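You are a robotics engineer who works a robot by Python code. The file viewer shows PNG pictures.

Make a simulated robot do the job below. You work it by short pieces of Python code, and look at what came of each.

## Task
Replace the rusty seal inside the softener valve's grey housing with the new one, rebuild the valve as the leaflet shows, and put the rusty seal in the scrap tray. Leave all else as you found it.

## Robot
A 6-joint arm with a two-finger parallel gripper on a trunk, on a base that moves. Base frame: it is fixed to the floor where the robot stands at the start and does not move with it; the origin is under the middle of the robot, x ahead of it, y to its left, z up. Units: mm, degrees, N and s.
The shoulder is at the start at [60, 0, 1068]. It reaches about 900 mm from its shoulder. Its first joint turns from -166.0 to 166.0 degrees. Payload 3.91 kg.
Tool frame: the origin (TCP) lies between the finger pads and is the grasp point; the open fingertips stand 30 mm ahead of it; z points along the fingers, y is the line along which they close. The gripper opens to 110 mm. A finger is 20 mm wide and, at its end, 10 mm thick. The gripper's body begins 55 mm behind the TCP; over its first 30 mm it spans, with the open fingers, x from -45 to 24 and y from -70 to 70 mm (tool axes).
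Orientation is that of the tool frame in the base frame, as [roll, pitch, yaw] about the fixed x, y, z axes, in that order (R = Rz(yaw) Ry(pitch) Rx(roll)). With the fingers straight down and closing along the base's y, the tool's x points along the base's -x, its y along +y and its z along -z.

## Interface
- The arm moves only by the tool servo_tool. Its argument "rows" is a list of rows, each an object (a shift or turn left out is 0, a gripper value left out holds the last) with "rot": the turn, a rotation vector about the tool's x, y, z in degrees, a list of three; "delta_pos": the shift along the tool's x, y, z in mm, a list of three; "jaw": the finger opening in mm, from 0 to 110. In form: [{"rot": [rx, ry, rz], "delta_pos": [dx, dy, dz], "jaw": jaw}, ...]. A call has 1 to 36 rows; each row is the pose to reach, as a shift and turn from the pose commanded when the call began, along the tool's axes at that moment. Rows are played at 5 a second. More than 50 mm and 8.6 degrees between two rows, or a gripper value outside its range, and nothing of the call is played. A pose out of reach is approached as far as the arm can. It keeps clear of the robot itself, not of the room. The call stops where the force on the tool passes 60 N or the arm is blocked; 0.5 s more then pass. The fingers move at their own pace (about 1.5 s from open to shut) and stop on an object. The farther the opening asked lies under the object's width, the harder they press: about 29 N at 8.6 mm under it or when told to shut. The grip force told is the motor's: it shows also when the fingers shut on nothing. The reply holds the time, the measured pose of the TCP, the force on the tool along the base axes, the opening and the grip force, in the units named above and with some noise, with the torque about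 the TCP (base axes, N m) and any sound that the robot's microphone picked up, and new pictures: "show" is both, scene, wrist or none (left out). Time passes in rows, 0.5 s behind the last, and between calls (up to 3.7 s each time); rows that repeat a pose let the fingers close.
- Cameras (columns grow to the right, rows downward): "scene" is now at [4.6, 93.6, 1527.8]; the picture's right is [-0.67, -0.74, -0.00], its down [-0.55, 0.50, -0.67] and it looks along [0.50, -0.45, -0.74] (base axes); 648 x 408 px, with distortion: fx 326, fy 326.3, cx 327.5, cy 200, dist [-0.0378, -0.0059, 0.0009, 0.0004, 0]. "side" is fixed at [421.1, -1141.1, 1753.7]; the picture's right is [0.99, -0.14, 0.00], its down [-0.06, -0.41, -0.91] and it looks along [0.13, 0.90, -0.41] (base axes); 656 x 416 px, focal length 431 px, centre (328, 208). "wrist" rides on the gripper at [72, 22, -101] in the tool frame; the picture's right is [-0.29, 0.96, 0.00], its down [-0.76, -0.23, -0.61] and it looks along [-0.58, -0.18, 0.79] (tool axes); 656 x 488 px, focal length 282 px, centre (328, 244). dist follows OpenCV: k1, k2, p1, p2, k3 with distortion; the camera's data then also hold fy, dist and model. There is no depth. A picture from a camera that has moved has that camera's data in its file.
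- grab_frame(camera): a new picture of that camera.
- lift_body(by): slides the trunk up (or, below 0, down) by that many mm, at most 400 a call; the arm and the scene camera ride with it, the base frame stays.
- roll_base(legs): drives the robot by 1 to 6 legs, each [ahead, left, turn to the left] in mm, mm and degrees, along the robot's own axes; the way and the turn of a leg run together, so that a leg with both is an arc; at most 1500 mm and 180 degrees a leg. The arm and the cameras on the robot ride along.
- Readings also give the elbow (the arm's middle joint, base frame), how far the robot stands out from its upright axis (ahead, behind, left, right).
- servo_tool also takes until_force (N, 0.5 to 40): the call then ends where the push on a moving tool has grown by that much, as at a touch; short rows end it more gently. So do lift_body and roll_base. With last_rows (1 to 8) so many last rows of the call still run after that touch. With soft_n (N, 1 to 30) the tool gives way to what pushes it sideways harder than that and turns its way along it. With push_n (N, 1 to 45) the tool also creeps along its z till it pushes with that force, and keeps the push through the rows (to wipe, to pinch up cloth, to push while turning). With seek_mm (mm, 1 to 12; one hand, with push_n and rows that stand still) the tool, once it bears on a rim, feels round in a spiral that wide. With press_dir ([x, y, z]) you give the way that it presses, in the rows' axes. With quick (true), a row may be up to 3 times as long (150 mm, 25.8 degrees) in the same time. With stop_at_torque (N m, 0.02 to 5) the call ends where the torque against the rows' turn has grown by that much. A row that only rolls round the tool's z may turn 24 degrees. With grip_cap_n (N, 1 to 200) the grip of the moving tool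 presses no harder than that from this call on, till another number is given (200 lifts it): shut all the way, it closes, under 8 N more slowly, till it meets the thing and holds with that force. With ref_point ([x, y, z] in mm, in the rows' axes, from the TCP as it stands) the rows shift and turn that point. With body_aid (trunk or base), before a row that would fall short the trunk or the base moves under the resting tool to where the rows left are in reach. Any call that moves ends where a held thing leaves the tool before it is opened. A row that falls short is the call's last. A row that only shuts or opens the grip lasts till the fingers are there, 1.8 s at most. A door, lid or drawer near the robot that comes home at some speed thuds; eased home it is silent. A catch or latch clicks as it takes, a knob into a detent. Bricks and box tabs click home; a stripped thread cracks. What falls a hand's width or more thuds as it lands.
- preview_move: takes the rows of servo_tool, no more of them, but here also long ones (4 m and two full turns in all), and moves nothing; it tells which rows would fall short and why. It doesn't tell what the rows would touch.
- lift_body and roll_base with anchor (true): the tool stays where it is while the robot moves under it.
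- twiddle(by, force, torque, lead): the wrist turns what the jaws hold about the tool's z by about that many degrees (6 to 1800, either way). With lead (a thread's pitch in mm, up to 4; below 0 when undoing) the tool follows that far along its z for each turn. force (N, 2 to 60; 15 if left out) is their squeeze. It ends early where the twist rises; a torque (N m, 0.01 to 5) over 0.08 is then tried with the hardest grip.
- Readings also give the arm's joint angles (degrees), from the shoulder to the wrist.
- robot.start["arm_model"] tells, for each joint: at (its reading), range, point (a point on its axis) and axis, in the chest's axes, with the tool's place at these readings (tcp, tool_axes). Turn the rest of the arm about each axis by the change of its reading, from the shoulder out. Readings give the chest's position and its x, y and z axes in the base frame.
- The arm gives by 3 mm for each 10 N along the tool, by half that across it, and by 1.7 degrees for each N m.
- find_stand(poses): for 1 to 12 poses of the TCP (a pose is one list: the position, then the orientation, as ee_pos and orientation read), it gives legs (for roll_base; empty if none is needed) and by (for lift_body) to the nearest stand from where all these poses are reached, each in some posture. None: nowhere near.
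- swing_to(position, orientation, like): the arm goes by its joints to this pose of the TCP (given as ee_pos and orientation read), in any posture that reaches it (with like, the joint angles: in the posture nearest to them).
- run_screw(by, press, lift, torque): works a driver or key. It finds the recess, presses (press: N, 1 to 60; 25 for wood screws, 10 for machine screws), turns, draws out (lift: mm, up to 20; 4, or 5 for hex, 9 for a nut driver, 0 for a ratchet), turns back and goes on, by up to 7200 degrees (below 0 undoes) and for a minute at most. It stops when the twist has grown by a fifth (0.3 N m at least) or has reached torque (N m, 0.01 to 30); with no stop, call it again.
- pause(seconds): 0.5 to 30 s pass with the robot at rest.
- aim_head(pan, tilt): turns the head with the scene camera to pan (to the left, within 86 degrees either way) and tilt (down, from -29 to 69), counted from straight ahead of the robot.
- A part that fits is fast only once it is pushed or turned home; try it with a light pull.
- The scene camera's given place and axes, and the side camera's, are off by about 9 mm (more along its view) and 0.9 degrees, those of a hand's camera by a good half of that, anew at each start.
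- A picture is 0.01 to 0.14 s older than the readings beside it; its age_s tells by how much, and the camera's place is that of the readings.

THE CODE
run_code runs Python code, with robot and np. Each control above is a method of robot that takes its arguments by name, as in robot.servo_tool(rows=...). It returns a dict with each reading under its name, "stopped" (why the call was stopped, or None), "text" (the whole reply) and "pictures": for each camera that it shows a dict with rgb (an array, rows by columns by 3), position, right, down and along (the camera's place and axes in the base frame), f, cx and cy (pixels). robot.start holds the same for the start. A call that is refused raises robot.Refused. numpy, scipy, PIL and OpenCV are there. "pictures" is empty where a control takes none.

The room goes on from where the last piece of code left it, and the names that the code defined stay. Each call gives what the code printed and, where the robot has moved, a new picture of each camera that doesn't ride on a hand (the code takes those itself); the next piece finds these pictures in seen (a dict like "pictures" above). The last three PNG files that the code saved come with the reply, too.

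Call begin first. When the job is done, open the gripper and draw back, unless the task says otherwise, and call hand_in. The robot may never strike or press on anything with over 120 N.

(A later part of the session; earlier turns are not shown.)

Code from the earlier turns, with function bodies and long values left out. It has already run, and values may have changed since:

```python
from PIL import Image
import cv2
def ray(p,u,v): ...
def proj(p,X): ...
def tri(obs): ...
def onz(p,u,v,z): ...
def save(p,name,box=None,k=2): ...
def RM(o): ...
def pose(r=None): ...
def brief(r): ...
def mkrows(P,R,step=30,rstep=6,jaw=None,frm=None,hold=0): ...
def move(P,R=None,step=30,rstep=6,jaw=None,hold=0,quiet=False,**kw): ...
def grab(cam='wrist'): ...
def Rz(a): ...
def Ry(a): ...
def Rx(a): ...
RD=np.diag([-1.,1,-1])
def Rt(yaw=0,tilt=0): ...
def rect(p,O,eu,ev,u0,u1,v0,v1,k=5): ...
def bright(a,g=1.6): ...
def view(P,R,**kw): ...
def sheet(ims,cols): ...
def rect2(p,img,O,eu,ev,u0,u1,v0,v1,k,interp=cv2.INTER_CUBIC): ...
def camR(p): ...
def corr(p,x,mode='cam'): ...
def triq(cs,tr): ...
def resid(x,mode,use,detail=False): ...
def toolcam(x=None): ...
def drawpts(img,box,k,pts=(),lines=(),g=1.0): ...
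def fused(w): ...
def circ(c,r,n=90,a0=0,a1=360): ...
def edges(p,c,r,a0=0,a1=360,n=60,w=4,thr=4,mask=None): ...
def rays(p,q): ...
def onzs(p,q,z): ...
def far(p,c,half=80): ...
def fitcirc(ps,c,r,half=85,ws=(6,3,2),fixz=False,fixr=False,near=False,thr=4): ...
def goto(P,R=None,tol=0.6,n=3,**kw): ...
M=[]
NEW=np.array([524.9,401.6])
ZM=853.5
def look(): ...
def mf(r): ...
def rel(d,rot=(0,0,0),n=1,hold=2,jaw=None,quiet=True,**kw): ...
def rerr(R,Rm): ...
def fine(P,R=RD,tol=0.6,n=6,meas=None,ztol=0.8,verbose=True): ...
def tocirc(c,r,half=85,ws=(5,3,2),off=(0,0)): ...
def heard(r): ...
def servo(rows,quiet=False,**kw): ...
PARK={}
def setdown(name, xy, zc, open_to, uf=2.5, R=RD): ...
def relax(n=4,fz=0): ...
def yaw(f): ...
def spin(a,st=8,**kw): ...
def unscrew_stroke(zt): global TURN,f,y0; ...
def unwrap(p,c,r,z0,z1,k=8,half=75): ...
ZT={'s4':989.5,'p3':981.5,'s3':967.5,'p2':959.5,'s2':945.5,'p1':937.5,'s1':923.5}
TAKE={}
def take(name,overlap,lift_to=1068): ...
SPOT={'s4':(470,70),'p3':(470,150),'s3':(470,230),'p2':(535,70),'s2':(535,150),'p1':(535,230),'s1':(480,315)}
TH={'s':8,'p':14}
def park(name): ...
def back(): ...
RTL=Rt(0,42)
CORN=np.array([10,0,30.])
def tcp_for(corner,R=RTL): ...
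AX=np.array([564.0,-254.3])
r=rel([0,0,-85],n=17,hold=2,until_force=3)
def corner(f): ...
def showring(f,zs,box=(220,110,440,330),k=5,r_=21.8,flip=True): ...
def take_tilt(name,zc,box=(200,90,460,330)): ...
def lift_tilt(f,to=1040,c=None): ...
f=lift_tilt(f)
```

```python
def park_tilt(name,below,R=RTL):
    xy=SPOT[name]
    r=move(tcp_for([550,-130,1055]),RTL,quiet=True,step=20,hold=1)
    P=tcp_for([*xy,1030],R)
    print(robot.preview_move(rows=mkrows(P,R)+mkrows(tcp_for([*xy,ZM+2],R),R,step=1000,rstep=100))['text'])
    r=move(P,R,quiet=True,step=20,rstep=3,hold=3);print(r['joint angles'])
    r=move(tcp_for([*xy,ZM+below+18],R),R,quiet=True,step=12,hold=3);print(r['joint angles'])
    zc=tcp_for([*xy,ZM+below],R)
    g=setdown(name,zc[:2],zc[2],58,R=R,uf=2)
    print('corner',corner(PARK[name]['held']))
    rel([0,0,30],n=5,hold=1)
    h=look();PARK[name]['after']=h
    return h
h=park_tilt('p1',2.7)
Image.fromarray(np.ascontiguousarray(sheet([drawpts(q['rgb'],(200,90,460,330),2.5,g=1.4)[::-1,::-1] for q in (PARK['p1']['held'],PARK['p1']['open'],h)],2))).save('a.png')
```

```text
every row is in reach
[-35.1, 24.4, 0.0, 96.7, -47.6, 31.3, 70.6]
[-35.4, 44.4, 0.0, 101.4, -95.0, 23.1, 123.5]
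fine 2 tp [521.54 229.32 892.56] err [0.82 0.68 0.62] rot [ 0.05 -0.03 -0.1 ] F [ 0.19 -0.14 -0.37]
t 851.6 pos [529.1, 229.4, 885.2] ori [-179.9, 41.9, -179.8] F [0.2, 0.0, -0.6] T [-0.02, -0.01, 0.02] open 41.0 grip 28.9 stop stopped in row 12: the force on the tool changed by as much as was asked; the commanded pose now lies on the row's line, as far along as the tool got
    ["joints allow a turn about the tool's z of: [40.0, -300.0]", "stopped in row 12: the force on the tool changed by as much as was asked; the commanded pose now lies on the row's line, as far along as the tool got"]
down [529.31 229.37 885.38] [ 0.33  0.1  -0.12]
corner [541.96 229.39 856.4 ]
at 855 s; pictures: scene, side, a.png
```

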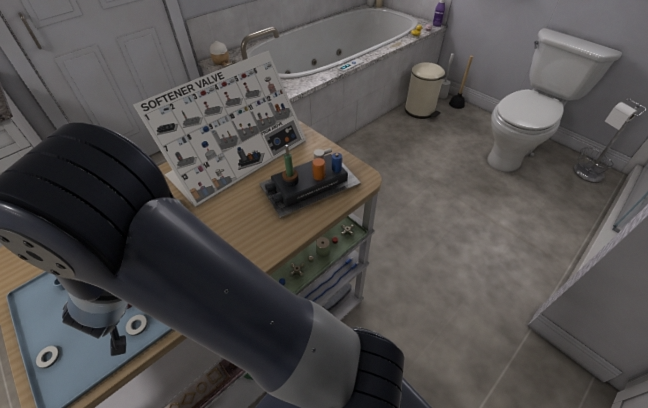

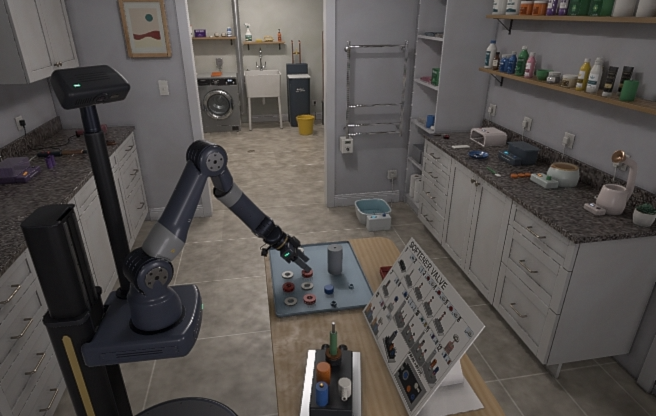

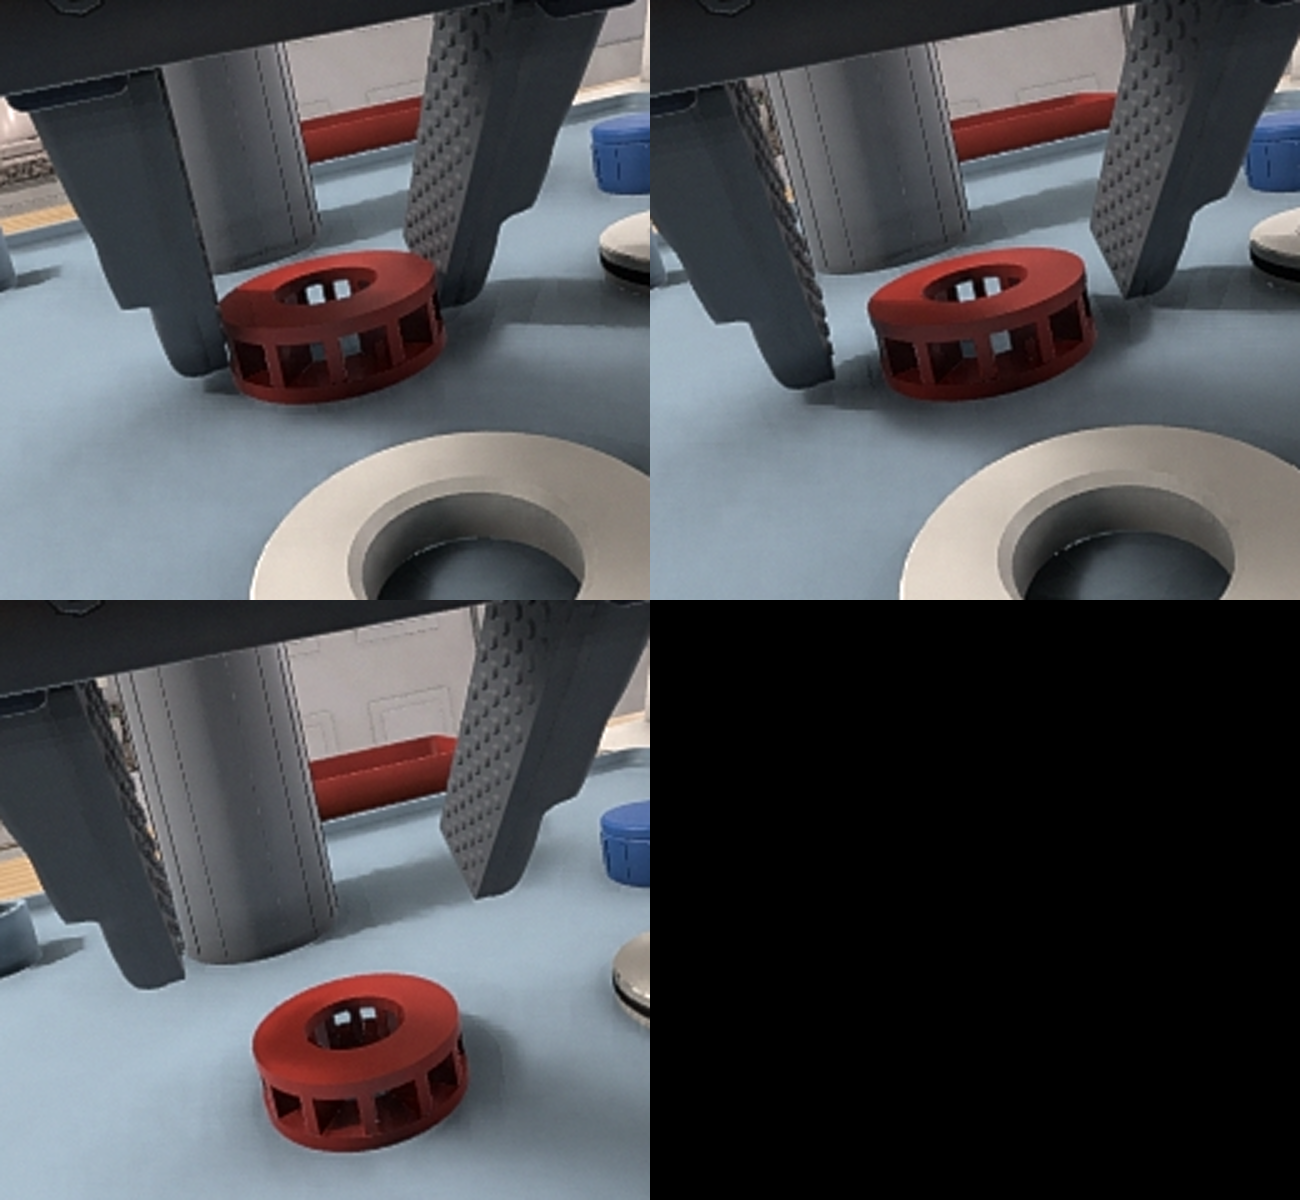

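```python
def setdown(name,xy,zc,open_to,uf=2.5,R=RD):
    f=fine([*xy,zc+8],R,tol=2,ztol=2,n=2)
    r=rel([0,0,-15],n=15,hold=0,until_force=uf)
    f=look();print('down',f['tp'],f['F'])
    PARK[name]=dict(tp=f['tp'].copy(),R=f['tR'].copy(),held=f)
    if not r['stopped']: print('NO TOUCH');raise RuntimeError('no touch')
    servo([{'jaw':open_to}]*2,quiet=True)
    g=look();PARK[name]['open']=g
    return g
r=move(tcp_for([540,230,1030]),RTL,quiet=True,step=20,hold=1)
r=move(tcp_for([550,-130,1055]),RTL,quiet=True,step=20,hold=3,jaw=56)
r=move(tcp_for([563.5,-254.3,1040]),RTL,hold=3,step=20,quiet=True);print(r['joint angles'])
f=fine(tcp_for([563.5,-254.3,1030]),RTL,tol=1,ztol=2,n=3)
r=rel([0,0,-95],n=19,hold=2,until_force=3)
if not r['stopped']: f=take_tilt('s1',916.8)
```

```text
[35.8, 29.3, 0.0, 88.2, 44.0, 34.5, -66.4]
fine 1 tp [ 550.56 -254.52 1059.81] err [ 0.3   0.22 -0.82] rot [-0.24  0.1   0.16] F [-0.37  0.43 -0.07]
fine 1 tp [ 550.89 -253.77  945.38] err [ 0.17 -0.53  0.4 ] rot [-0.3   0.06  0.11] F [-0.08 -0.12  0.09]
corner [ 563.56 -253.64  916.41]
grip [ 564.01 -253.56  916.09] [ 0.1  -0.46  0.38] 40.7 28.8
[ 563.07 -254.28  918.61] [ 1.   -1.06 -0.2 ] 40.7
at 878 s; pictures: scene, side, a.png
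```

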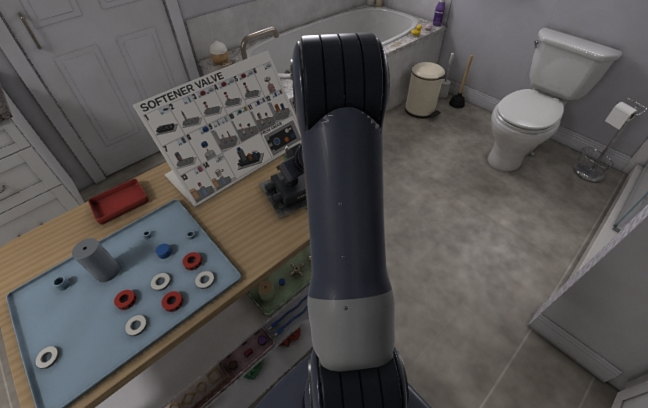

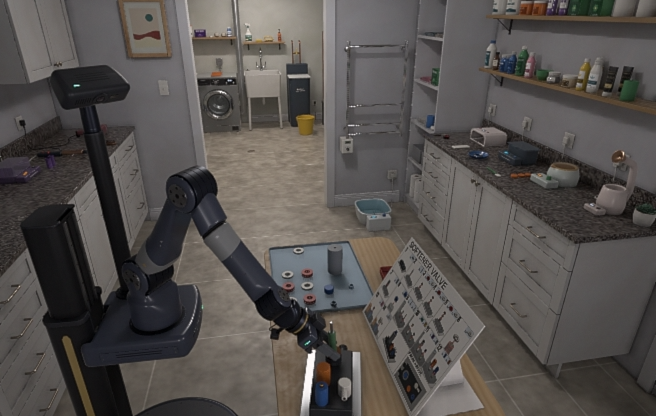

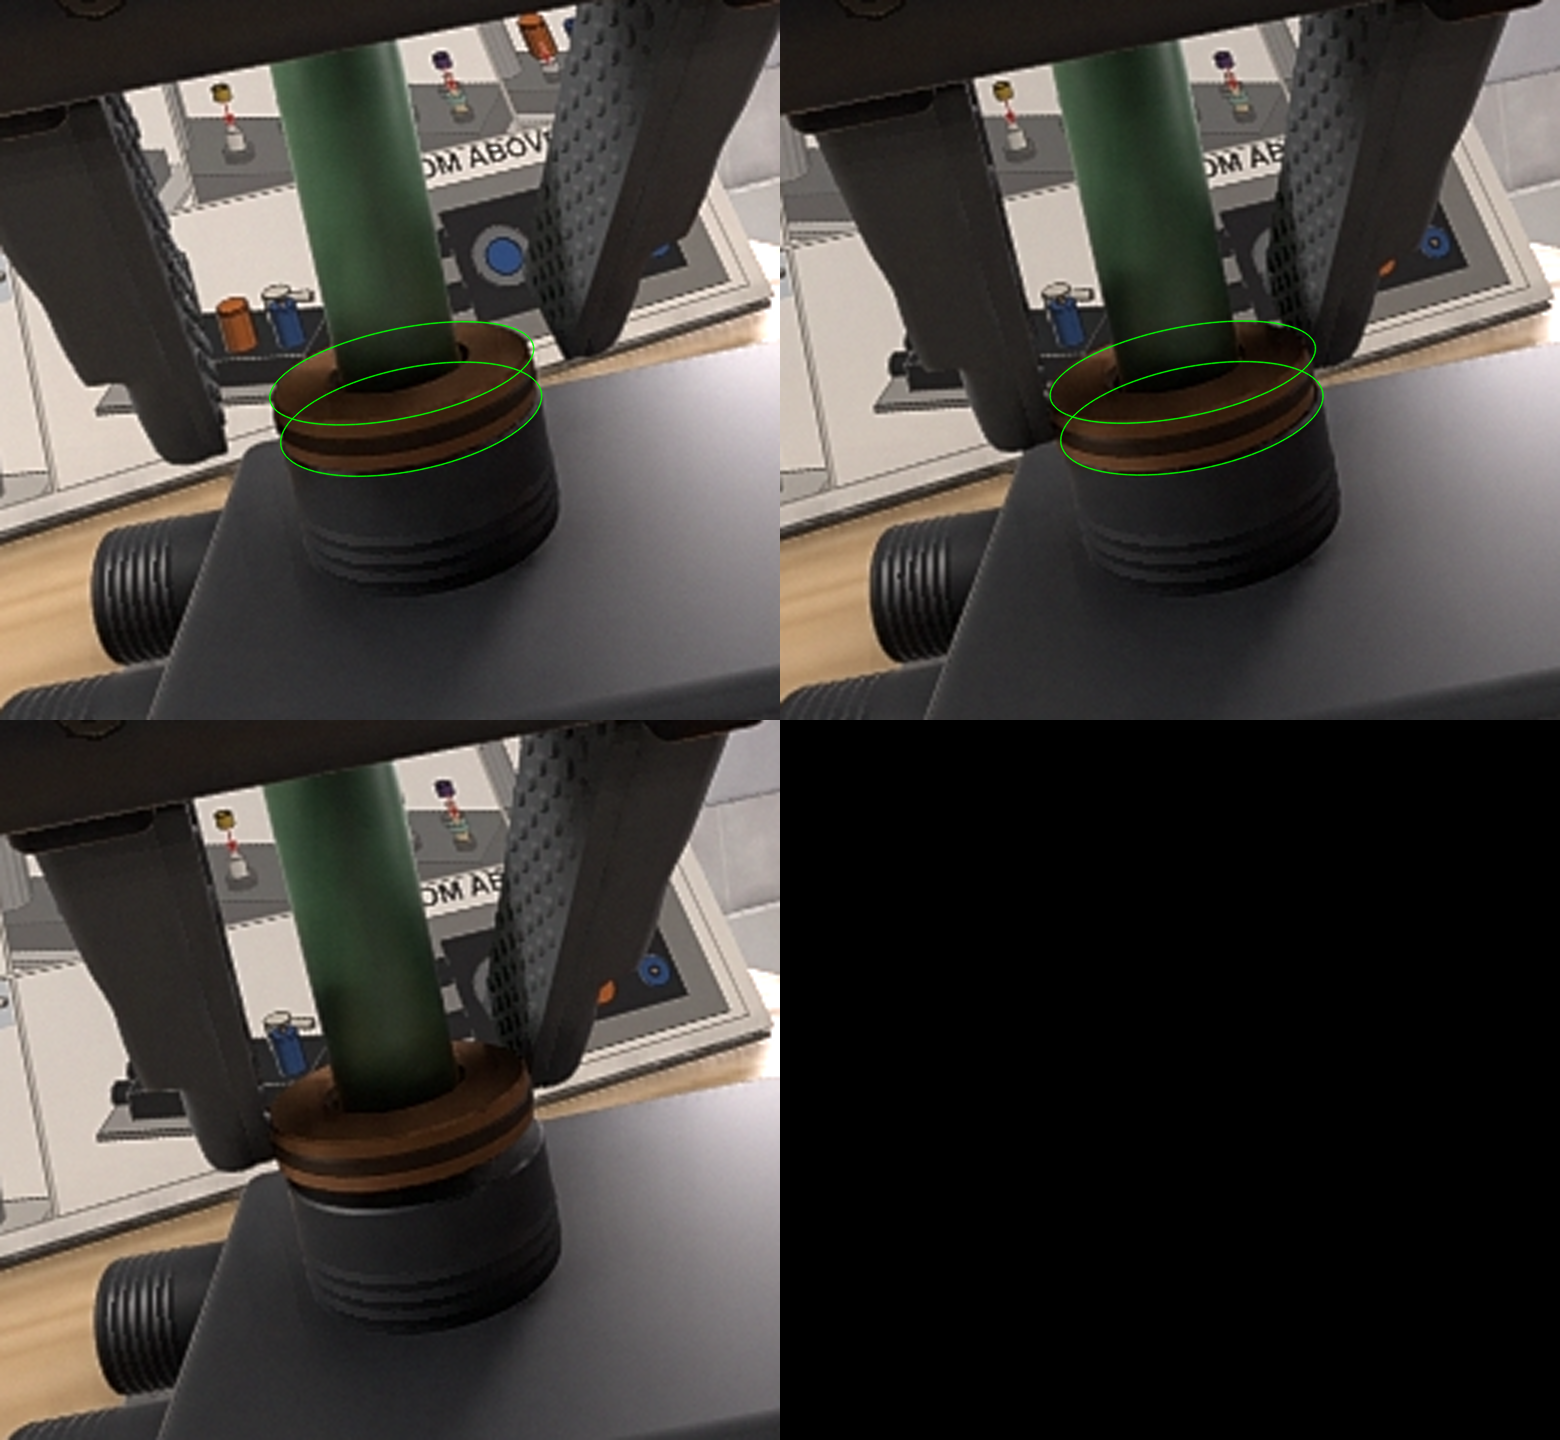

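```python
f=lift_tilt(f,c=np.array([564.0,-254.2]))
```

```text
[ 562.99 -253.77  928.1 ] [-0.01 -0.34  0.  ] 40.7
   [ 563.68 -254.66  935.13] [-0.22 -0.44 -0.19] 40.7
   [ 562.95 -254.67  941.43] [0.24 0.23 0.23] 40.7
   [ 564.93 -252.93  949.04] [-0.07  0.06 -0.16] 40.7
   [ 565.03 -253.23  955.51] [ 0.24 -0.38 -0.25] 40.7
   [ 564.32 -254.23  962.47] [-0.21  0.03 -0.02] 40.7
   [ 564.15 -254.64  968.95] [-0.11  0.32 -0.18] 40.7
   [ 564.59 -255.49  977.34] [ 0.63 -0.2  -0.18] 40.7
   [ 563.67 -254.1   984.86] [ 0.3  -0.18 -0.07] 40.7
   [ 564.58 -254.11  990.29] [-0.25  0.26 -0.07] 40.7
   [ 563.72 -253.06  999.44] [-0.11  0.14 -0.01] 40.7
   [ 565.42 -254.19 1017.24] [ 0.11  0.22 -0.01] 40.7
   [ 562.94 -253.14 1034.52] [-0.46 -0.15 -0.23] 40.7
   [ 563.3  -256.   1052.77] [-0.18 -0.25 -0.41] 40.7
at 903 s; pictures: scene, side, a.png
```

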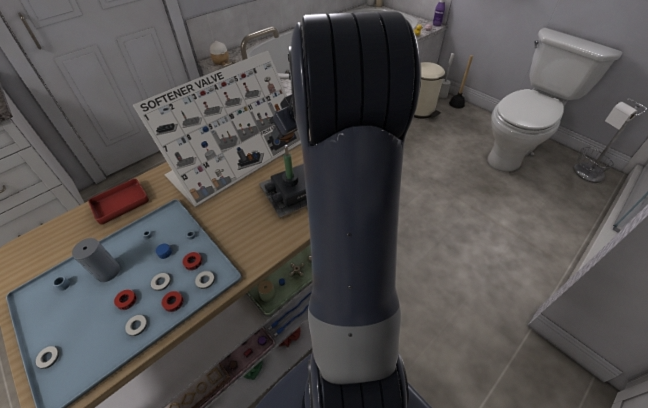

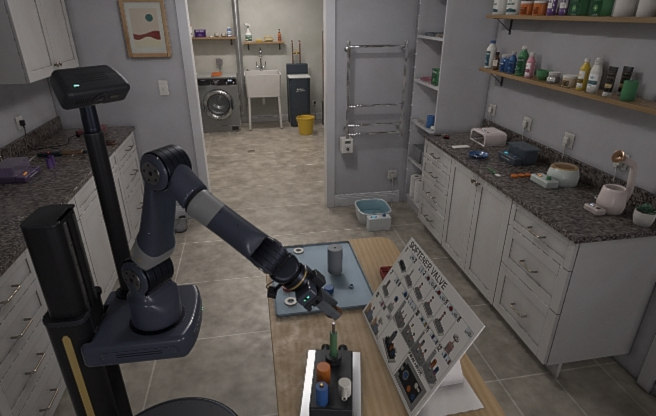

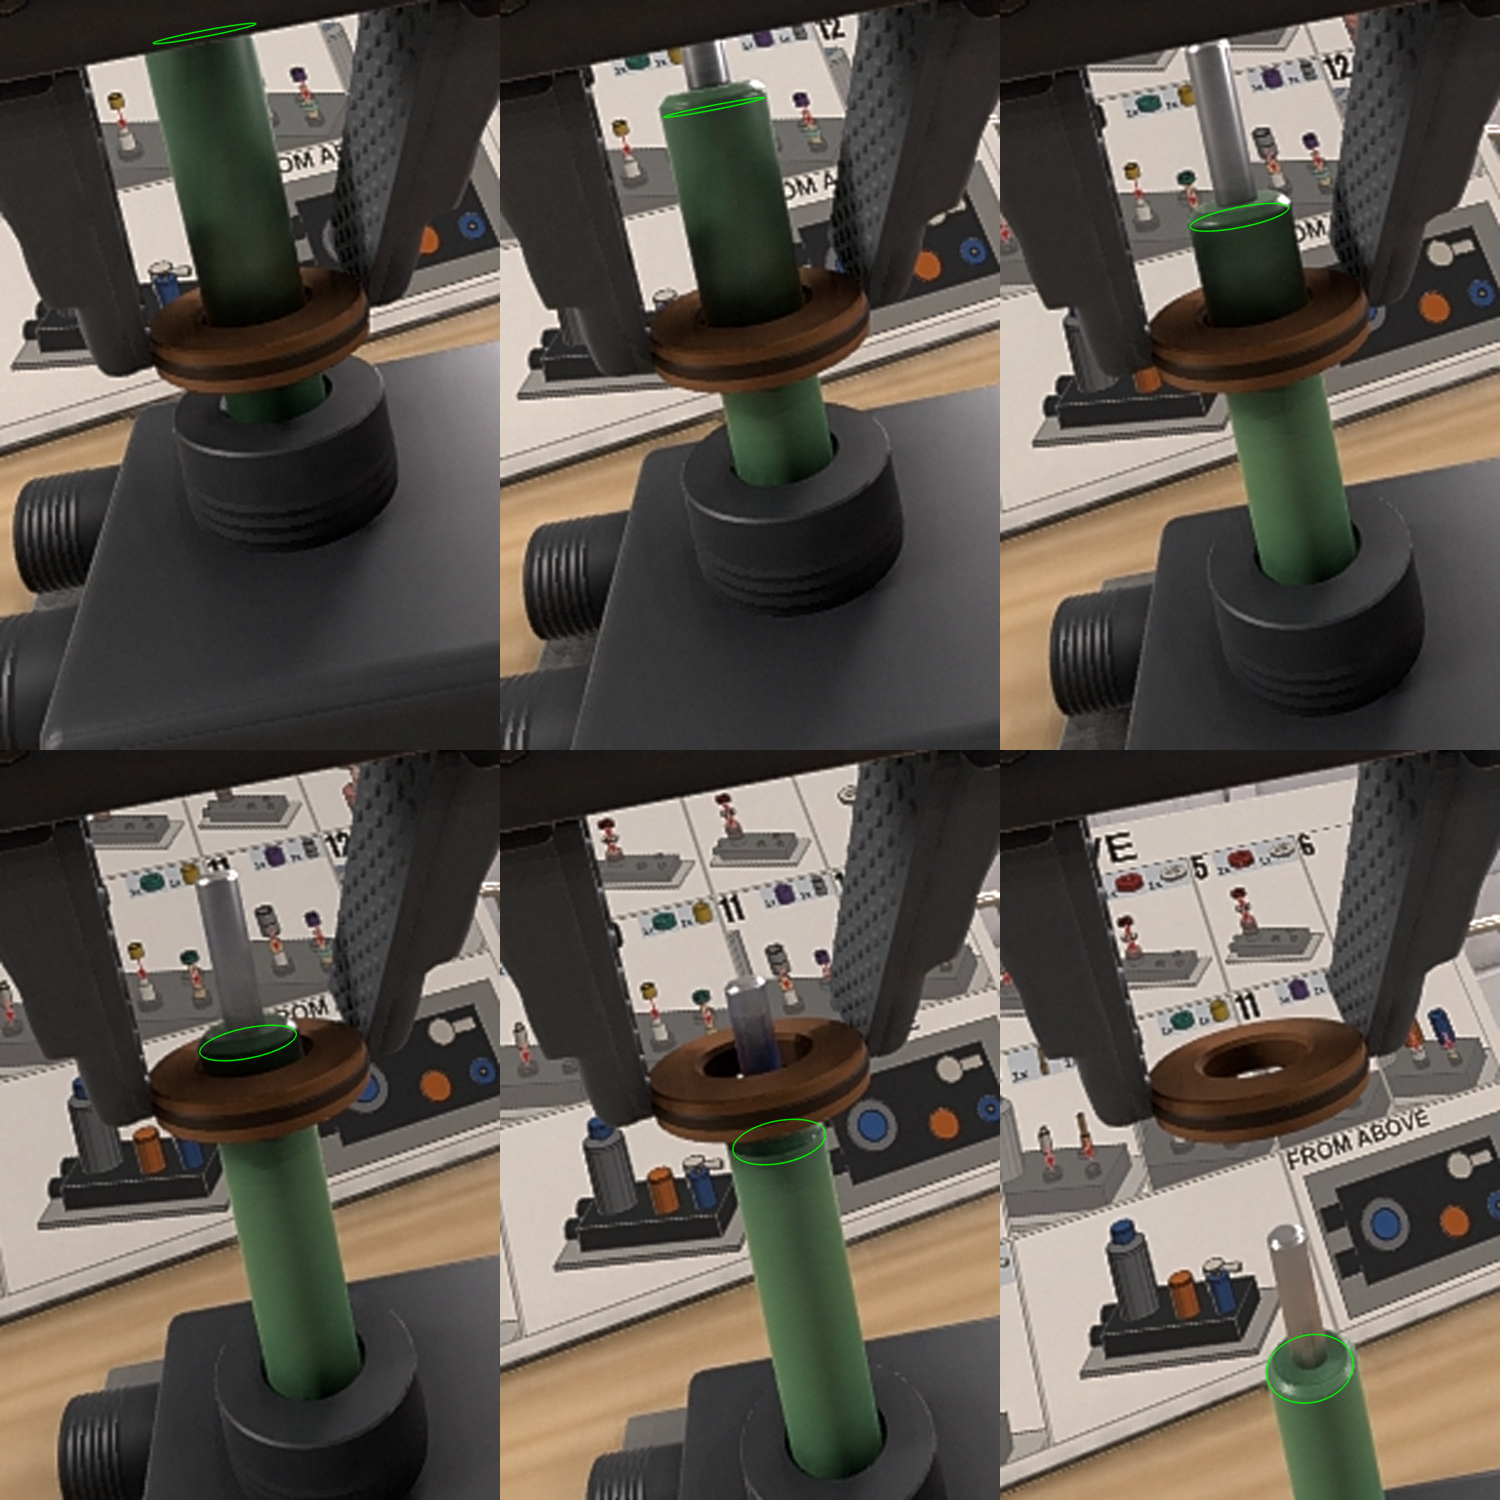

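```python
SPOT['s1']=(560,315)
h=park_tilt('s1',0.8)
Image.fromarray(np.ascontiguousarray(sheet([drawpts(q['rgb'],(200,90,460,330),2.5,g=1.4)[::-1,::-1] for q in (PARK['s1']['open'],h)],2))).save('a.png')
def top(p,z,x0,x1,y0,y1,k=4):
    im=bright(rect2(p,p['rgb'],np.array([0,0,z]),np.array([0,-1.,0]),np.array([-1.,0,0]),-y1,-y0,-x1,-x0,k),1.3).copy()
    for y in range(int(np.ceil(y0/10)*10),int(y1),10):
        u=int((y1-y)*k);cv2.line(im,(u,0),(u,10),(0,255,0),1)
        if y%20==0: cv2.putText(im,str(y),(u-12,24),0,0.4,(255,255,0),1)
    for x in range(int(np.ceil(x0/10)*10),int(x1),10):
        v=int((x1-x)*k);cv2.line(im,(0,v),(10,v),(0,255,0),1)
        if x%20==0: cv2.putText(im,str(x),(12,v+4),0,0.4,(255,255,0),1)
    return im
Image.fromarray(sheet([top(M[i],860,460,590,360,470) for i in (2,3,4)],3)).save('b.png')
```

```text
every row is in reach
[-41.6, 34.5, 0.0, 81.3, -44.4, 39.2, 71.0]
[-42.0, 50.7, 0.0, 86.6, -73.2, 28.1, 105.0]
fine 1 tp [548.34 314.88 891.62] err [-0.98  0.12 -0.33] rot [0.03 0.2  0.1 ] F [-0.09 -0.09 -0.25]
t 918.6 pos [546.9, 314.3, 883.2] ori [-179.9, 42.2, 180.0] F [-0.5, 0.4, -0.2] T [0.01, -0.01, 0.02] open 40.7 grip 29.1 stop stopped in row 11: the force on the tool changed by as much as was asked; the commanded pose now lies on the row's line, as far along as the tool got
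    ["joints allow a turn about the tool's z of: [60.0, -280.0]", "stopped in row 11: the force on the tool changed by as much as was asked; the commanded pose now lies on the row's line, as far along as the tool got"]
down [547.27 314.75 883.31] [-0.09 -0.16 -0.01]
corner [560.03 314.69 854.38]
at 923 s; pictures: scene, side, a.png, b.png
```

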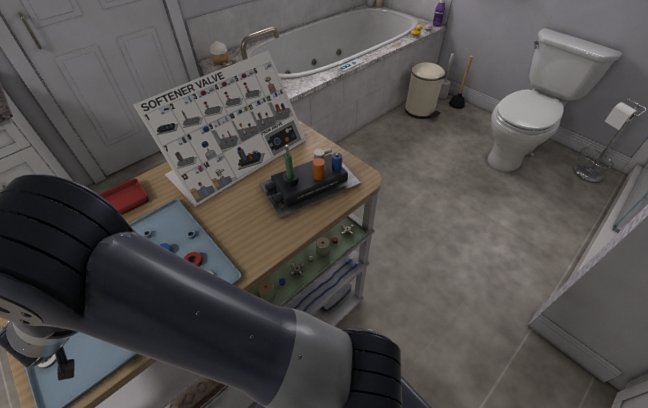

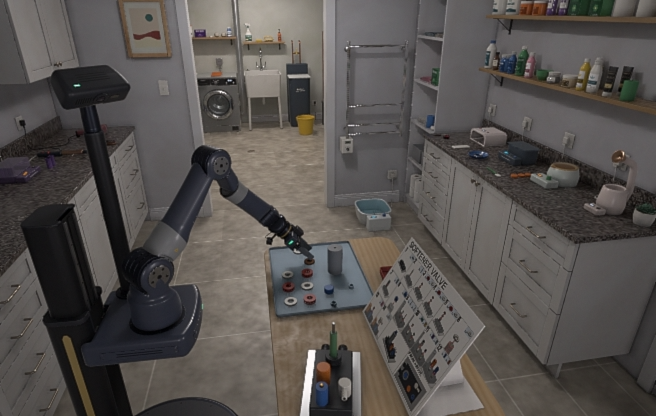

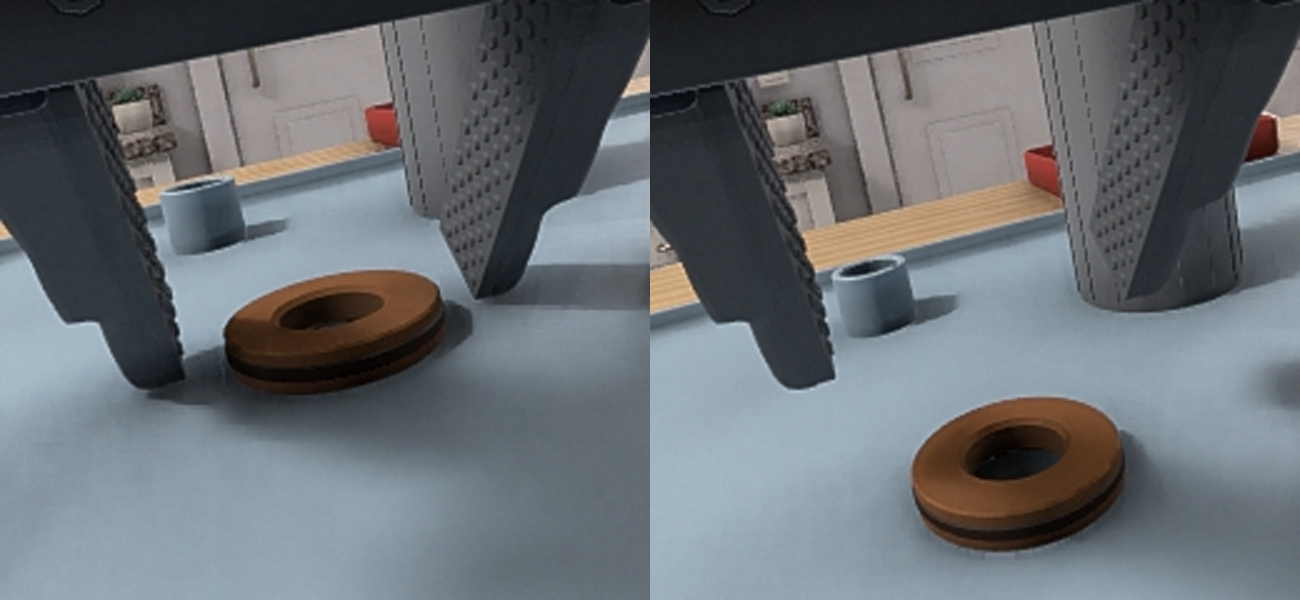

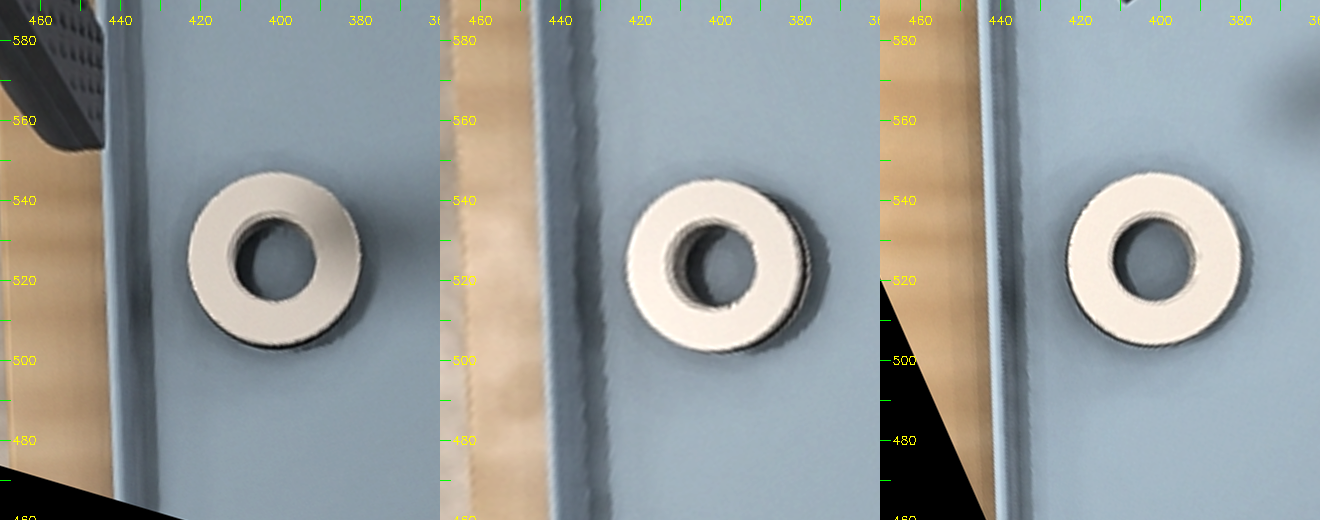

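```python
r=move(tcp_for([555,330,1020]),RTL,quiet=True,step=20,hold=3);print(r['joint angles'])
RN=Rt(70,42)
P=tcp_for([*NEW,1020],RN)
print(robot.preview_move(rows=mkrows(P,RN)+mkrows(tcp_for([*NEW,ZM+1],RN),RN,step=1000,rstep=100))['text'])
r=move(P,RN,quiet=True,step=20,rstep=4,hold=3,jaw=58);print(r['joint angles'])
r=move(tcp_for([*NEW,900],RN),RN,quiet=True,step=10,hold=3);print(r['joint angles'])
f=fine(tcp_for([*NEW,880],RN),RN,tol=1,ztol=1.5,n=3)
x,e,n=fitcirc([f],[*NEW,861.3],21.4,half=110,fixz=True,ws=(5,3,2));print(x,e,n)
x2,e,n=fitcirc([f],[*NEW,861.3],21.4,half=110,fixr=True,ws=(5,3,2));print(x2,e,n)
Image.fromarray(np.ascontiguousarray(drawpts(f['rgb'],(200,50,460,330),4,lines=[proj(f,circ([*NEW,861.3],21.4))],g=1.3)[::-1,::-1])).save('a.png')
```

```text
[-43.7, 36.0, 0.0, 80.8, -45.8, 39.9, 73.9]
every row is in reach
[-32.2, 37.5, 0.0, 78.4, 43.1, 36.5, -67.0]
[-32.2, 49.5, 0.0, 82.0, 62.8, 27.8, -89.9]
fine 2 tp [520.57 390.33 907.91] err [ 0.   -0.61  1.07] rot [-0.17 -0.13 -0.19] F [0.18 0.07 0.15]
[524.45 401.75 861.3   21.06] 0.0022355818864383536 60
[525.49 403.65 860.15  21.4 ] 0.01120221454456427 60
at 936 s; pictures: scene, side, a.png
```

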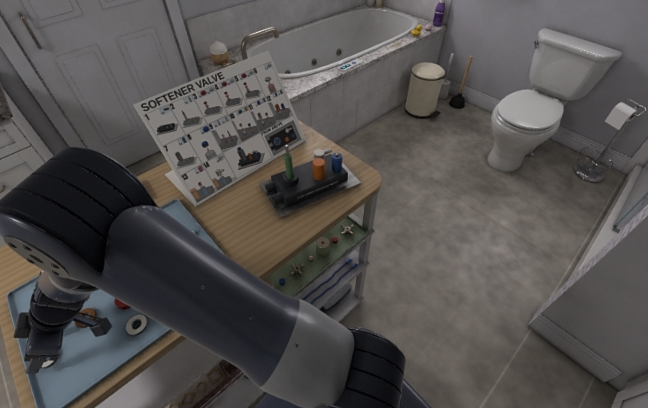

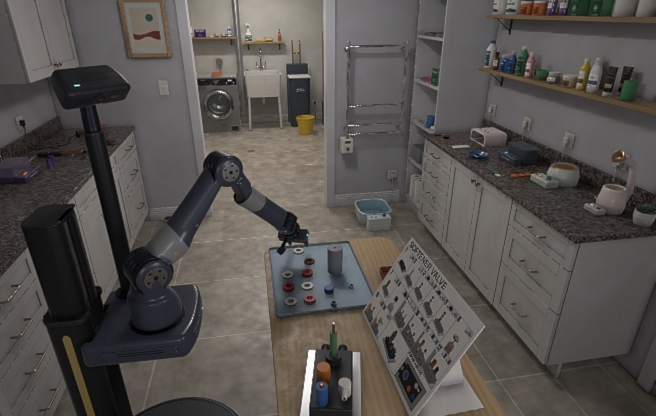

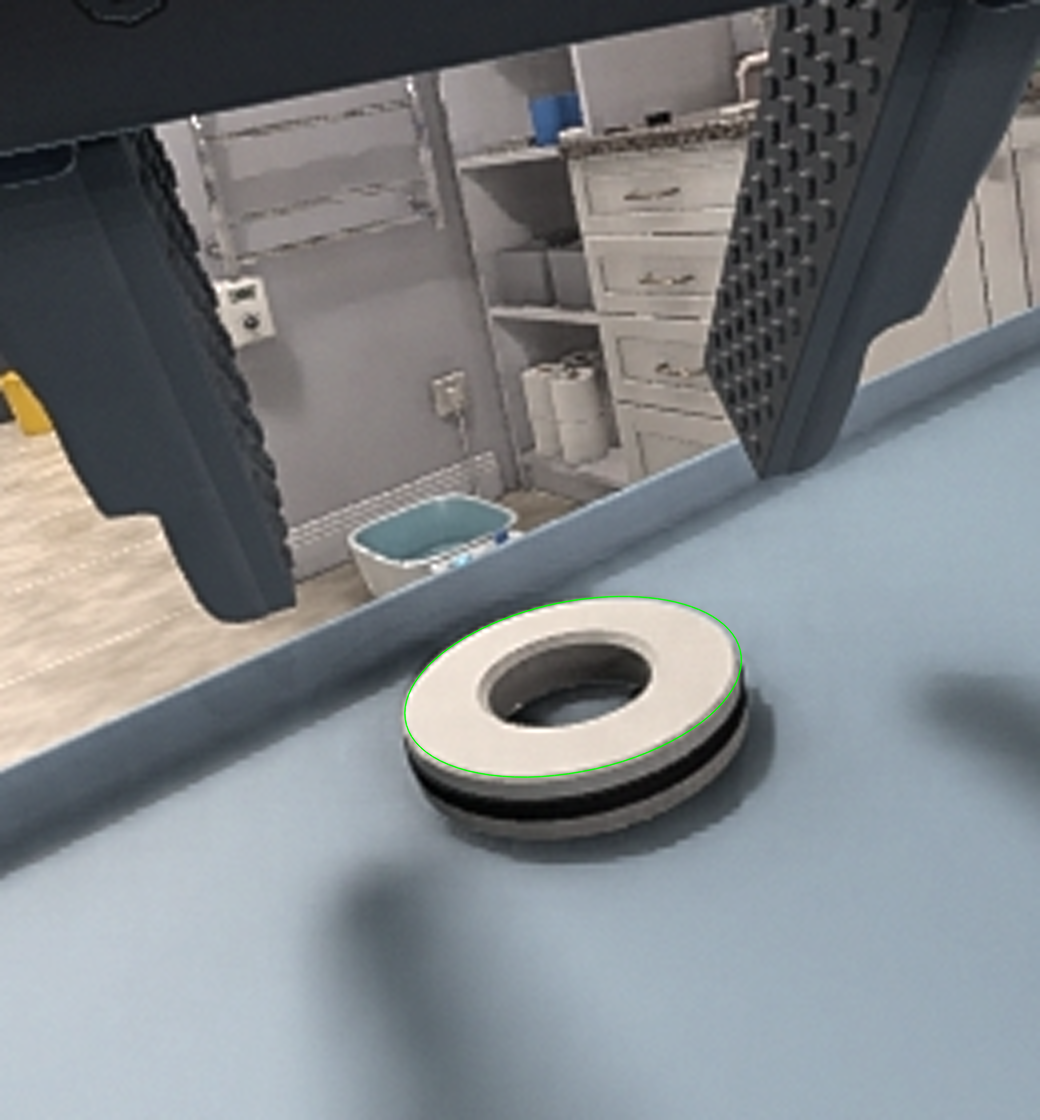

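```python
r=rel([0,0,-19],n=8,hold=2,until_force=2.5)
f0=fine(tcp_for([*NEW,ZM+1.3],RN),RN,tol=0.7,ztol=0.6,n=8);print(corner(f0))
servo([{'jaw':0}]*3,quiet=True)
f1=look();print('grip',corner(f1),f1['F'],f1['r']['opening'])
r=rel([0,0,25],n=8,hold=1)
f=look();print(corner(f),f['F'],f['r']['opening']);NH=f
def ring_in_tool(f,Rn,zc,r_=21.1,half=100,c0=None):
    # camera fixed in tool frame; express in a level frame with corner at the origin
    tc=toolcam();q=dict(f)
    q.update(position=Rn@(tc['position']-CORN),right=Rn@tc['right'],down=Rn@tc['down'],along=Rn@tc['along'])
    return q,fitcirc([q],[0,0,zc] if c0 is None else c0,r_,half=half,fixr=True,ws=(5,3,2))
ims=[]
for g in (TAKE['s1']['held'],PARK['s1']['held'],NH):
    q,(x,e,n)=ring_in_tool(g,RTL,7,half=170);print(x,e,n)
    ims.append(drawpts(g['rgb'],(260,150,400,260),6,lines=[proj(q,circ([0,0,7],21.1))],g=1.5)[::-1,::-1])
Image.fromarray(sheet(ims,2)).save('a.png')
```

```text
fine 7 tp [520.58 390.08 883.9 ] err [-0.   -0.36 -0.12] rot [-0.16 -0.12 -0.29] F [-0.22 -0.07  0.01]
[524.78 402.07 854.94]
grip [525.   402.02 854.34] [0.07 0.42 0.18] 41.4
[525.16 401.25 880.5 ] [-0.2  -0.07 -0.18] 41.4
[ 0.13  0.44  7.8  21.1 ] 0.23001890058058905 43
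[-0.9   0.1   7.98 21.1 ] 0.19149345815004715 58
[-0.43  0.23  7.9  21.1 ] 0.21528115791419467 58
at 952 s; pictures: scene, side, a.png
```

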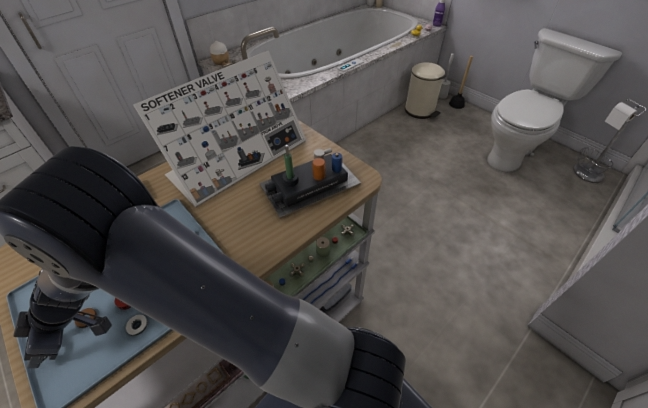

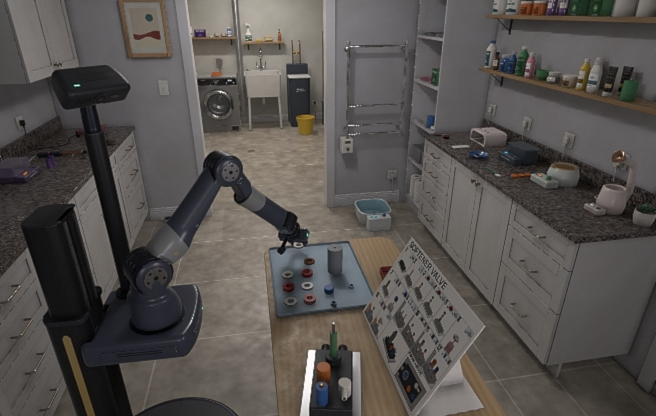

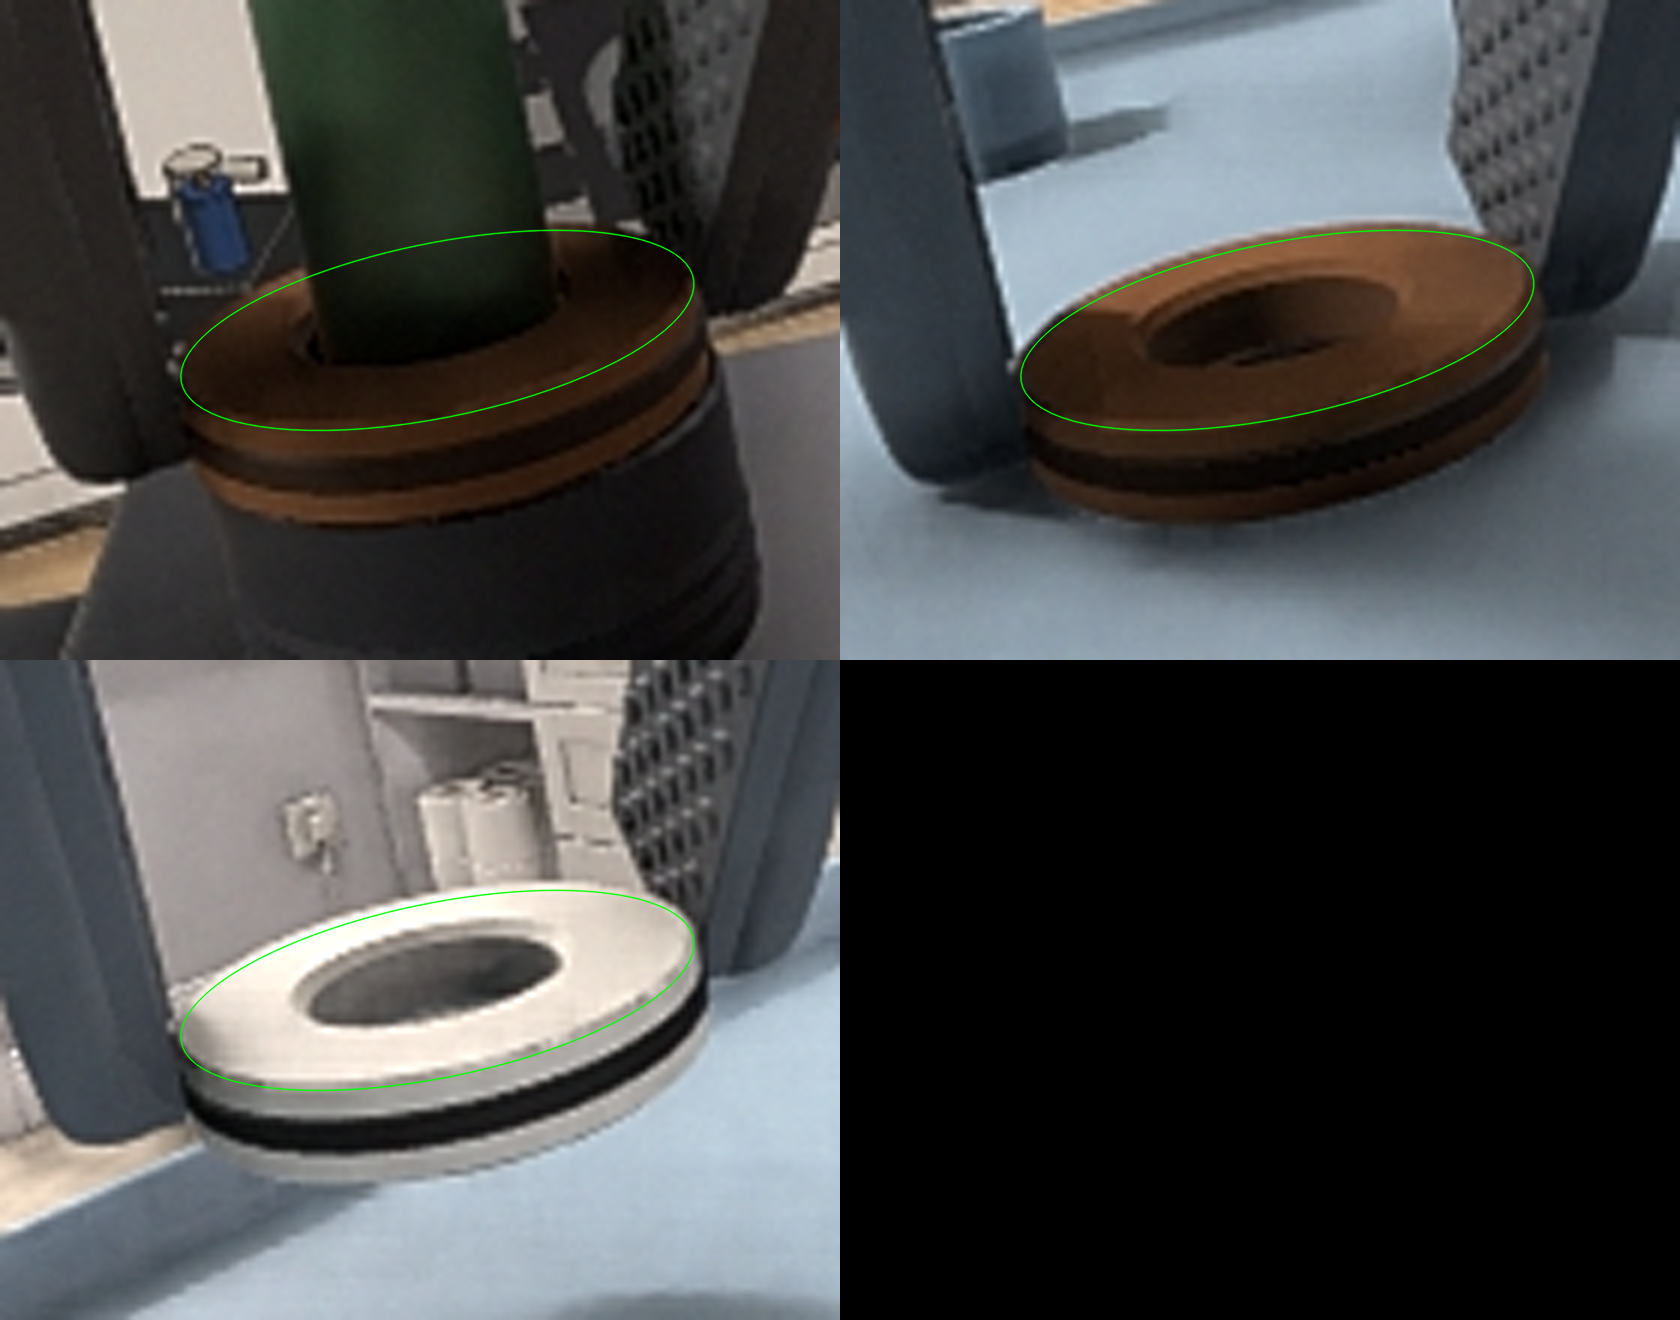

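```python
r=move(tcp_for([*NEW,1030],RN),RN,quiet=True,step=15,hold=2)
r=move(tcp_for([540,230,1045]),RTL,quiet=True,step=20,rstep=4,hold=2);print(r['joint angles'])
r=move(tcp_for([550,-130,1055]),RTL,quiet=True,step=20,hold=3)
r=move(tcp_for([564,-254.2,1045]),RTL,hold=3,step=20,quiet=True);print(r['joint angles'])
C=np.array([564.1,-254.2])
f=fine(tcp_for([*C,1030]),RTL,tol=1,ztol=2,n=4);LOG=[f]
r=rel([0,0,-30],n=10,hold=2,until_force=2.5)
f=fine(tcp_for([*C,997]),RTL,tol=0.7,ztol=2,n=5);LOG.append(f)
def showlog(LOG,name='a.png',box=(230,60,430,330),k=2.5,flip=True,n=6):
    idx=np.unique(np.linspace(0,len(LOG)-1,n).astype(int));ims=[]
    for i in idx:
        a=drawpts(LOG[i]['rgb'],box,k,g=1.4);ims.append(a[::-1,::-1] if flip else a)
    Image.fromarray(sheet(ims,3)).save(name)
showlog(LOG,k=3)
```

```text
[-35.0, 24.0, 0.0, 94.4, -45.1, 33.4, 67.3]
[35.9, 28.7, 0.0, 87.7, 42.9, 35.4, -65.3]
fine 2 tp [ 551.39 -253.3  1058.54] err [ 0.07 -0.9   0.45] rot [0.   0.11 0.05] F [-0.17  0.27  0.03]
fine 5 tp [ 550.97 -252.78 1025.96] err [ 0.49 -1.42  0.02] rot [0.04 0.05 0.03] F [0.16 0.06 0.27]
at 978 s; pictures: scene, side, a.png
```

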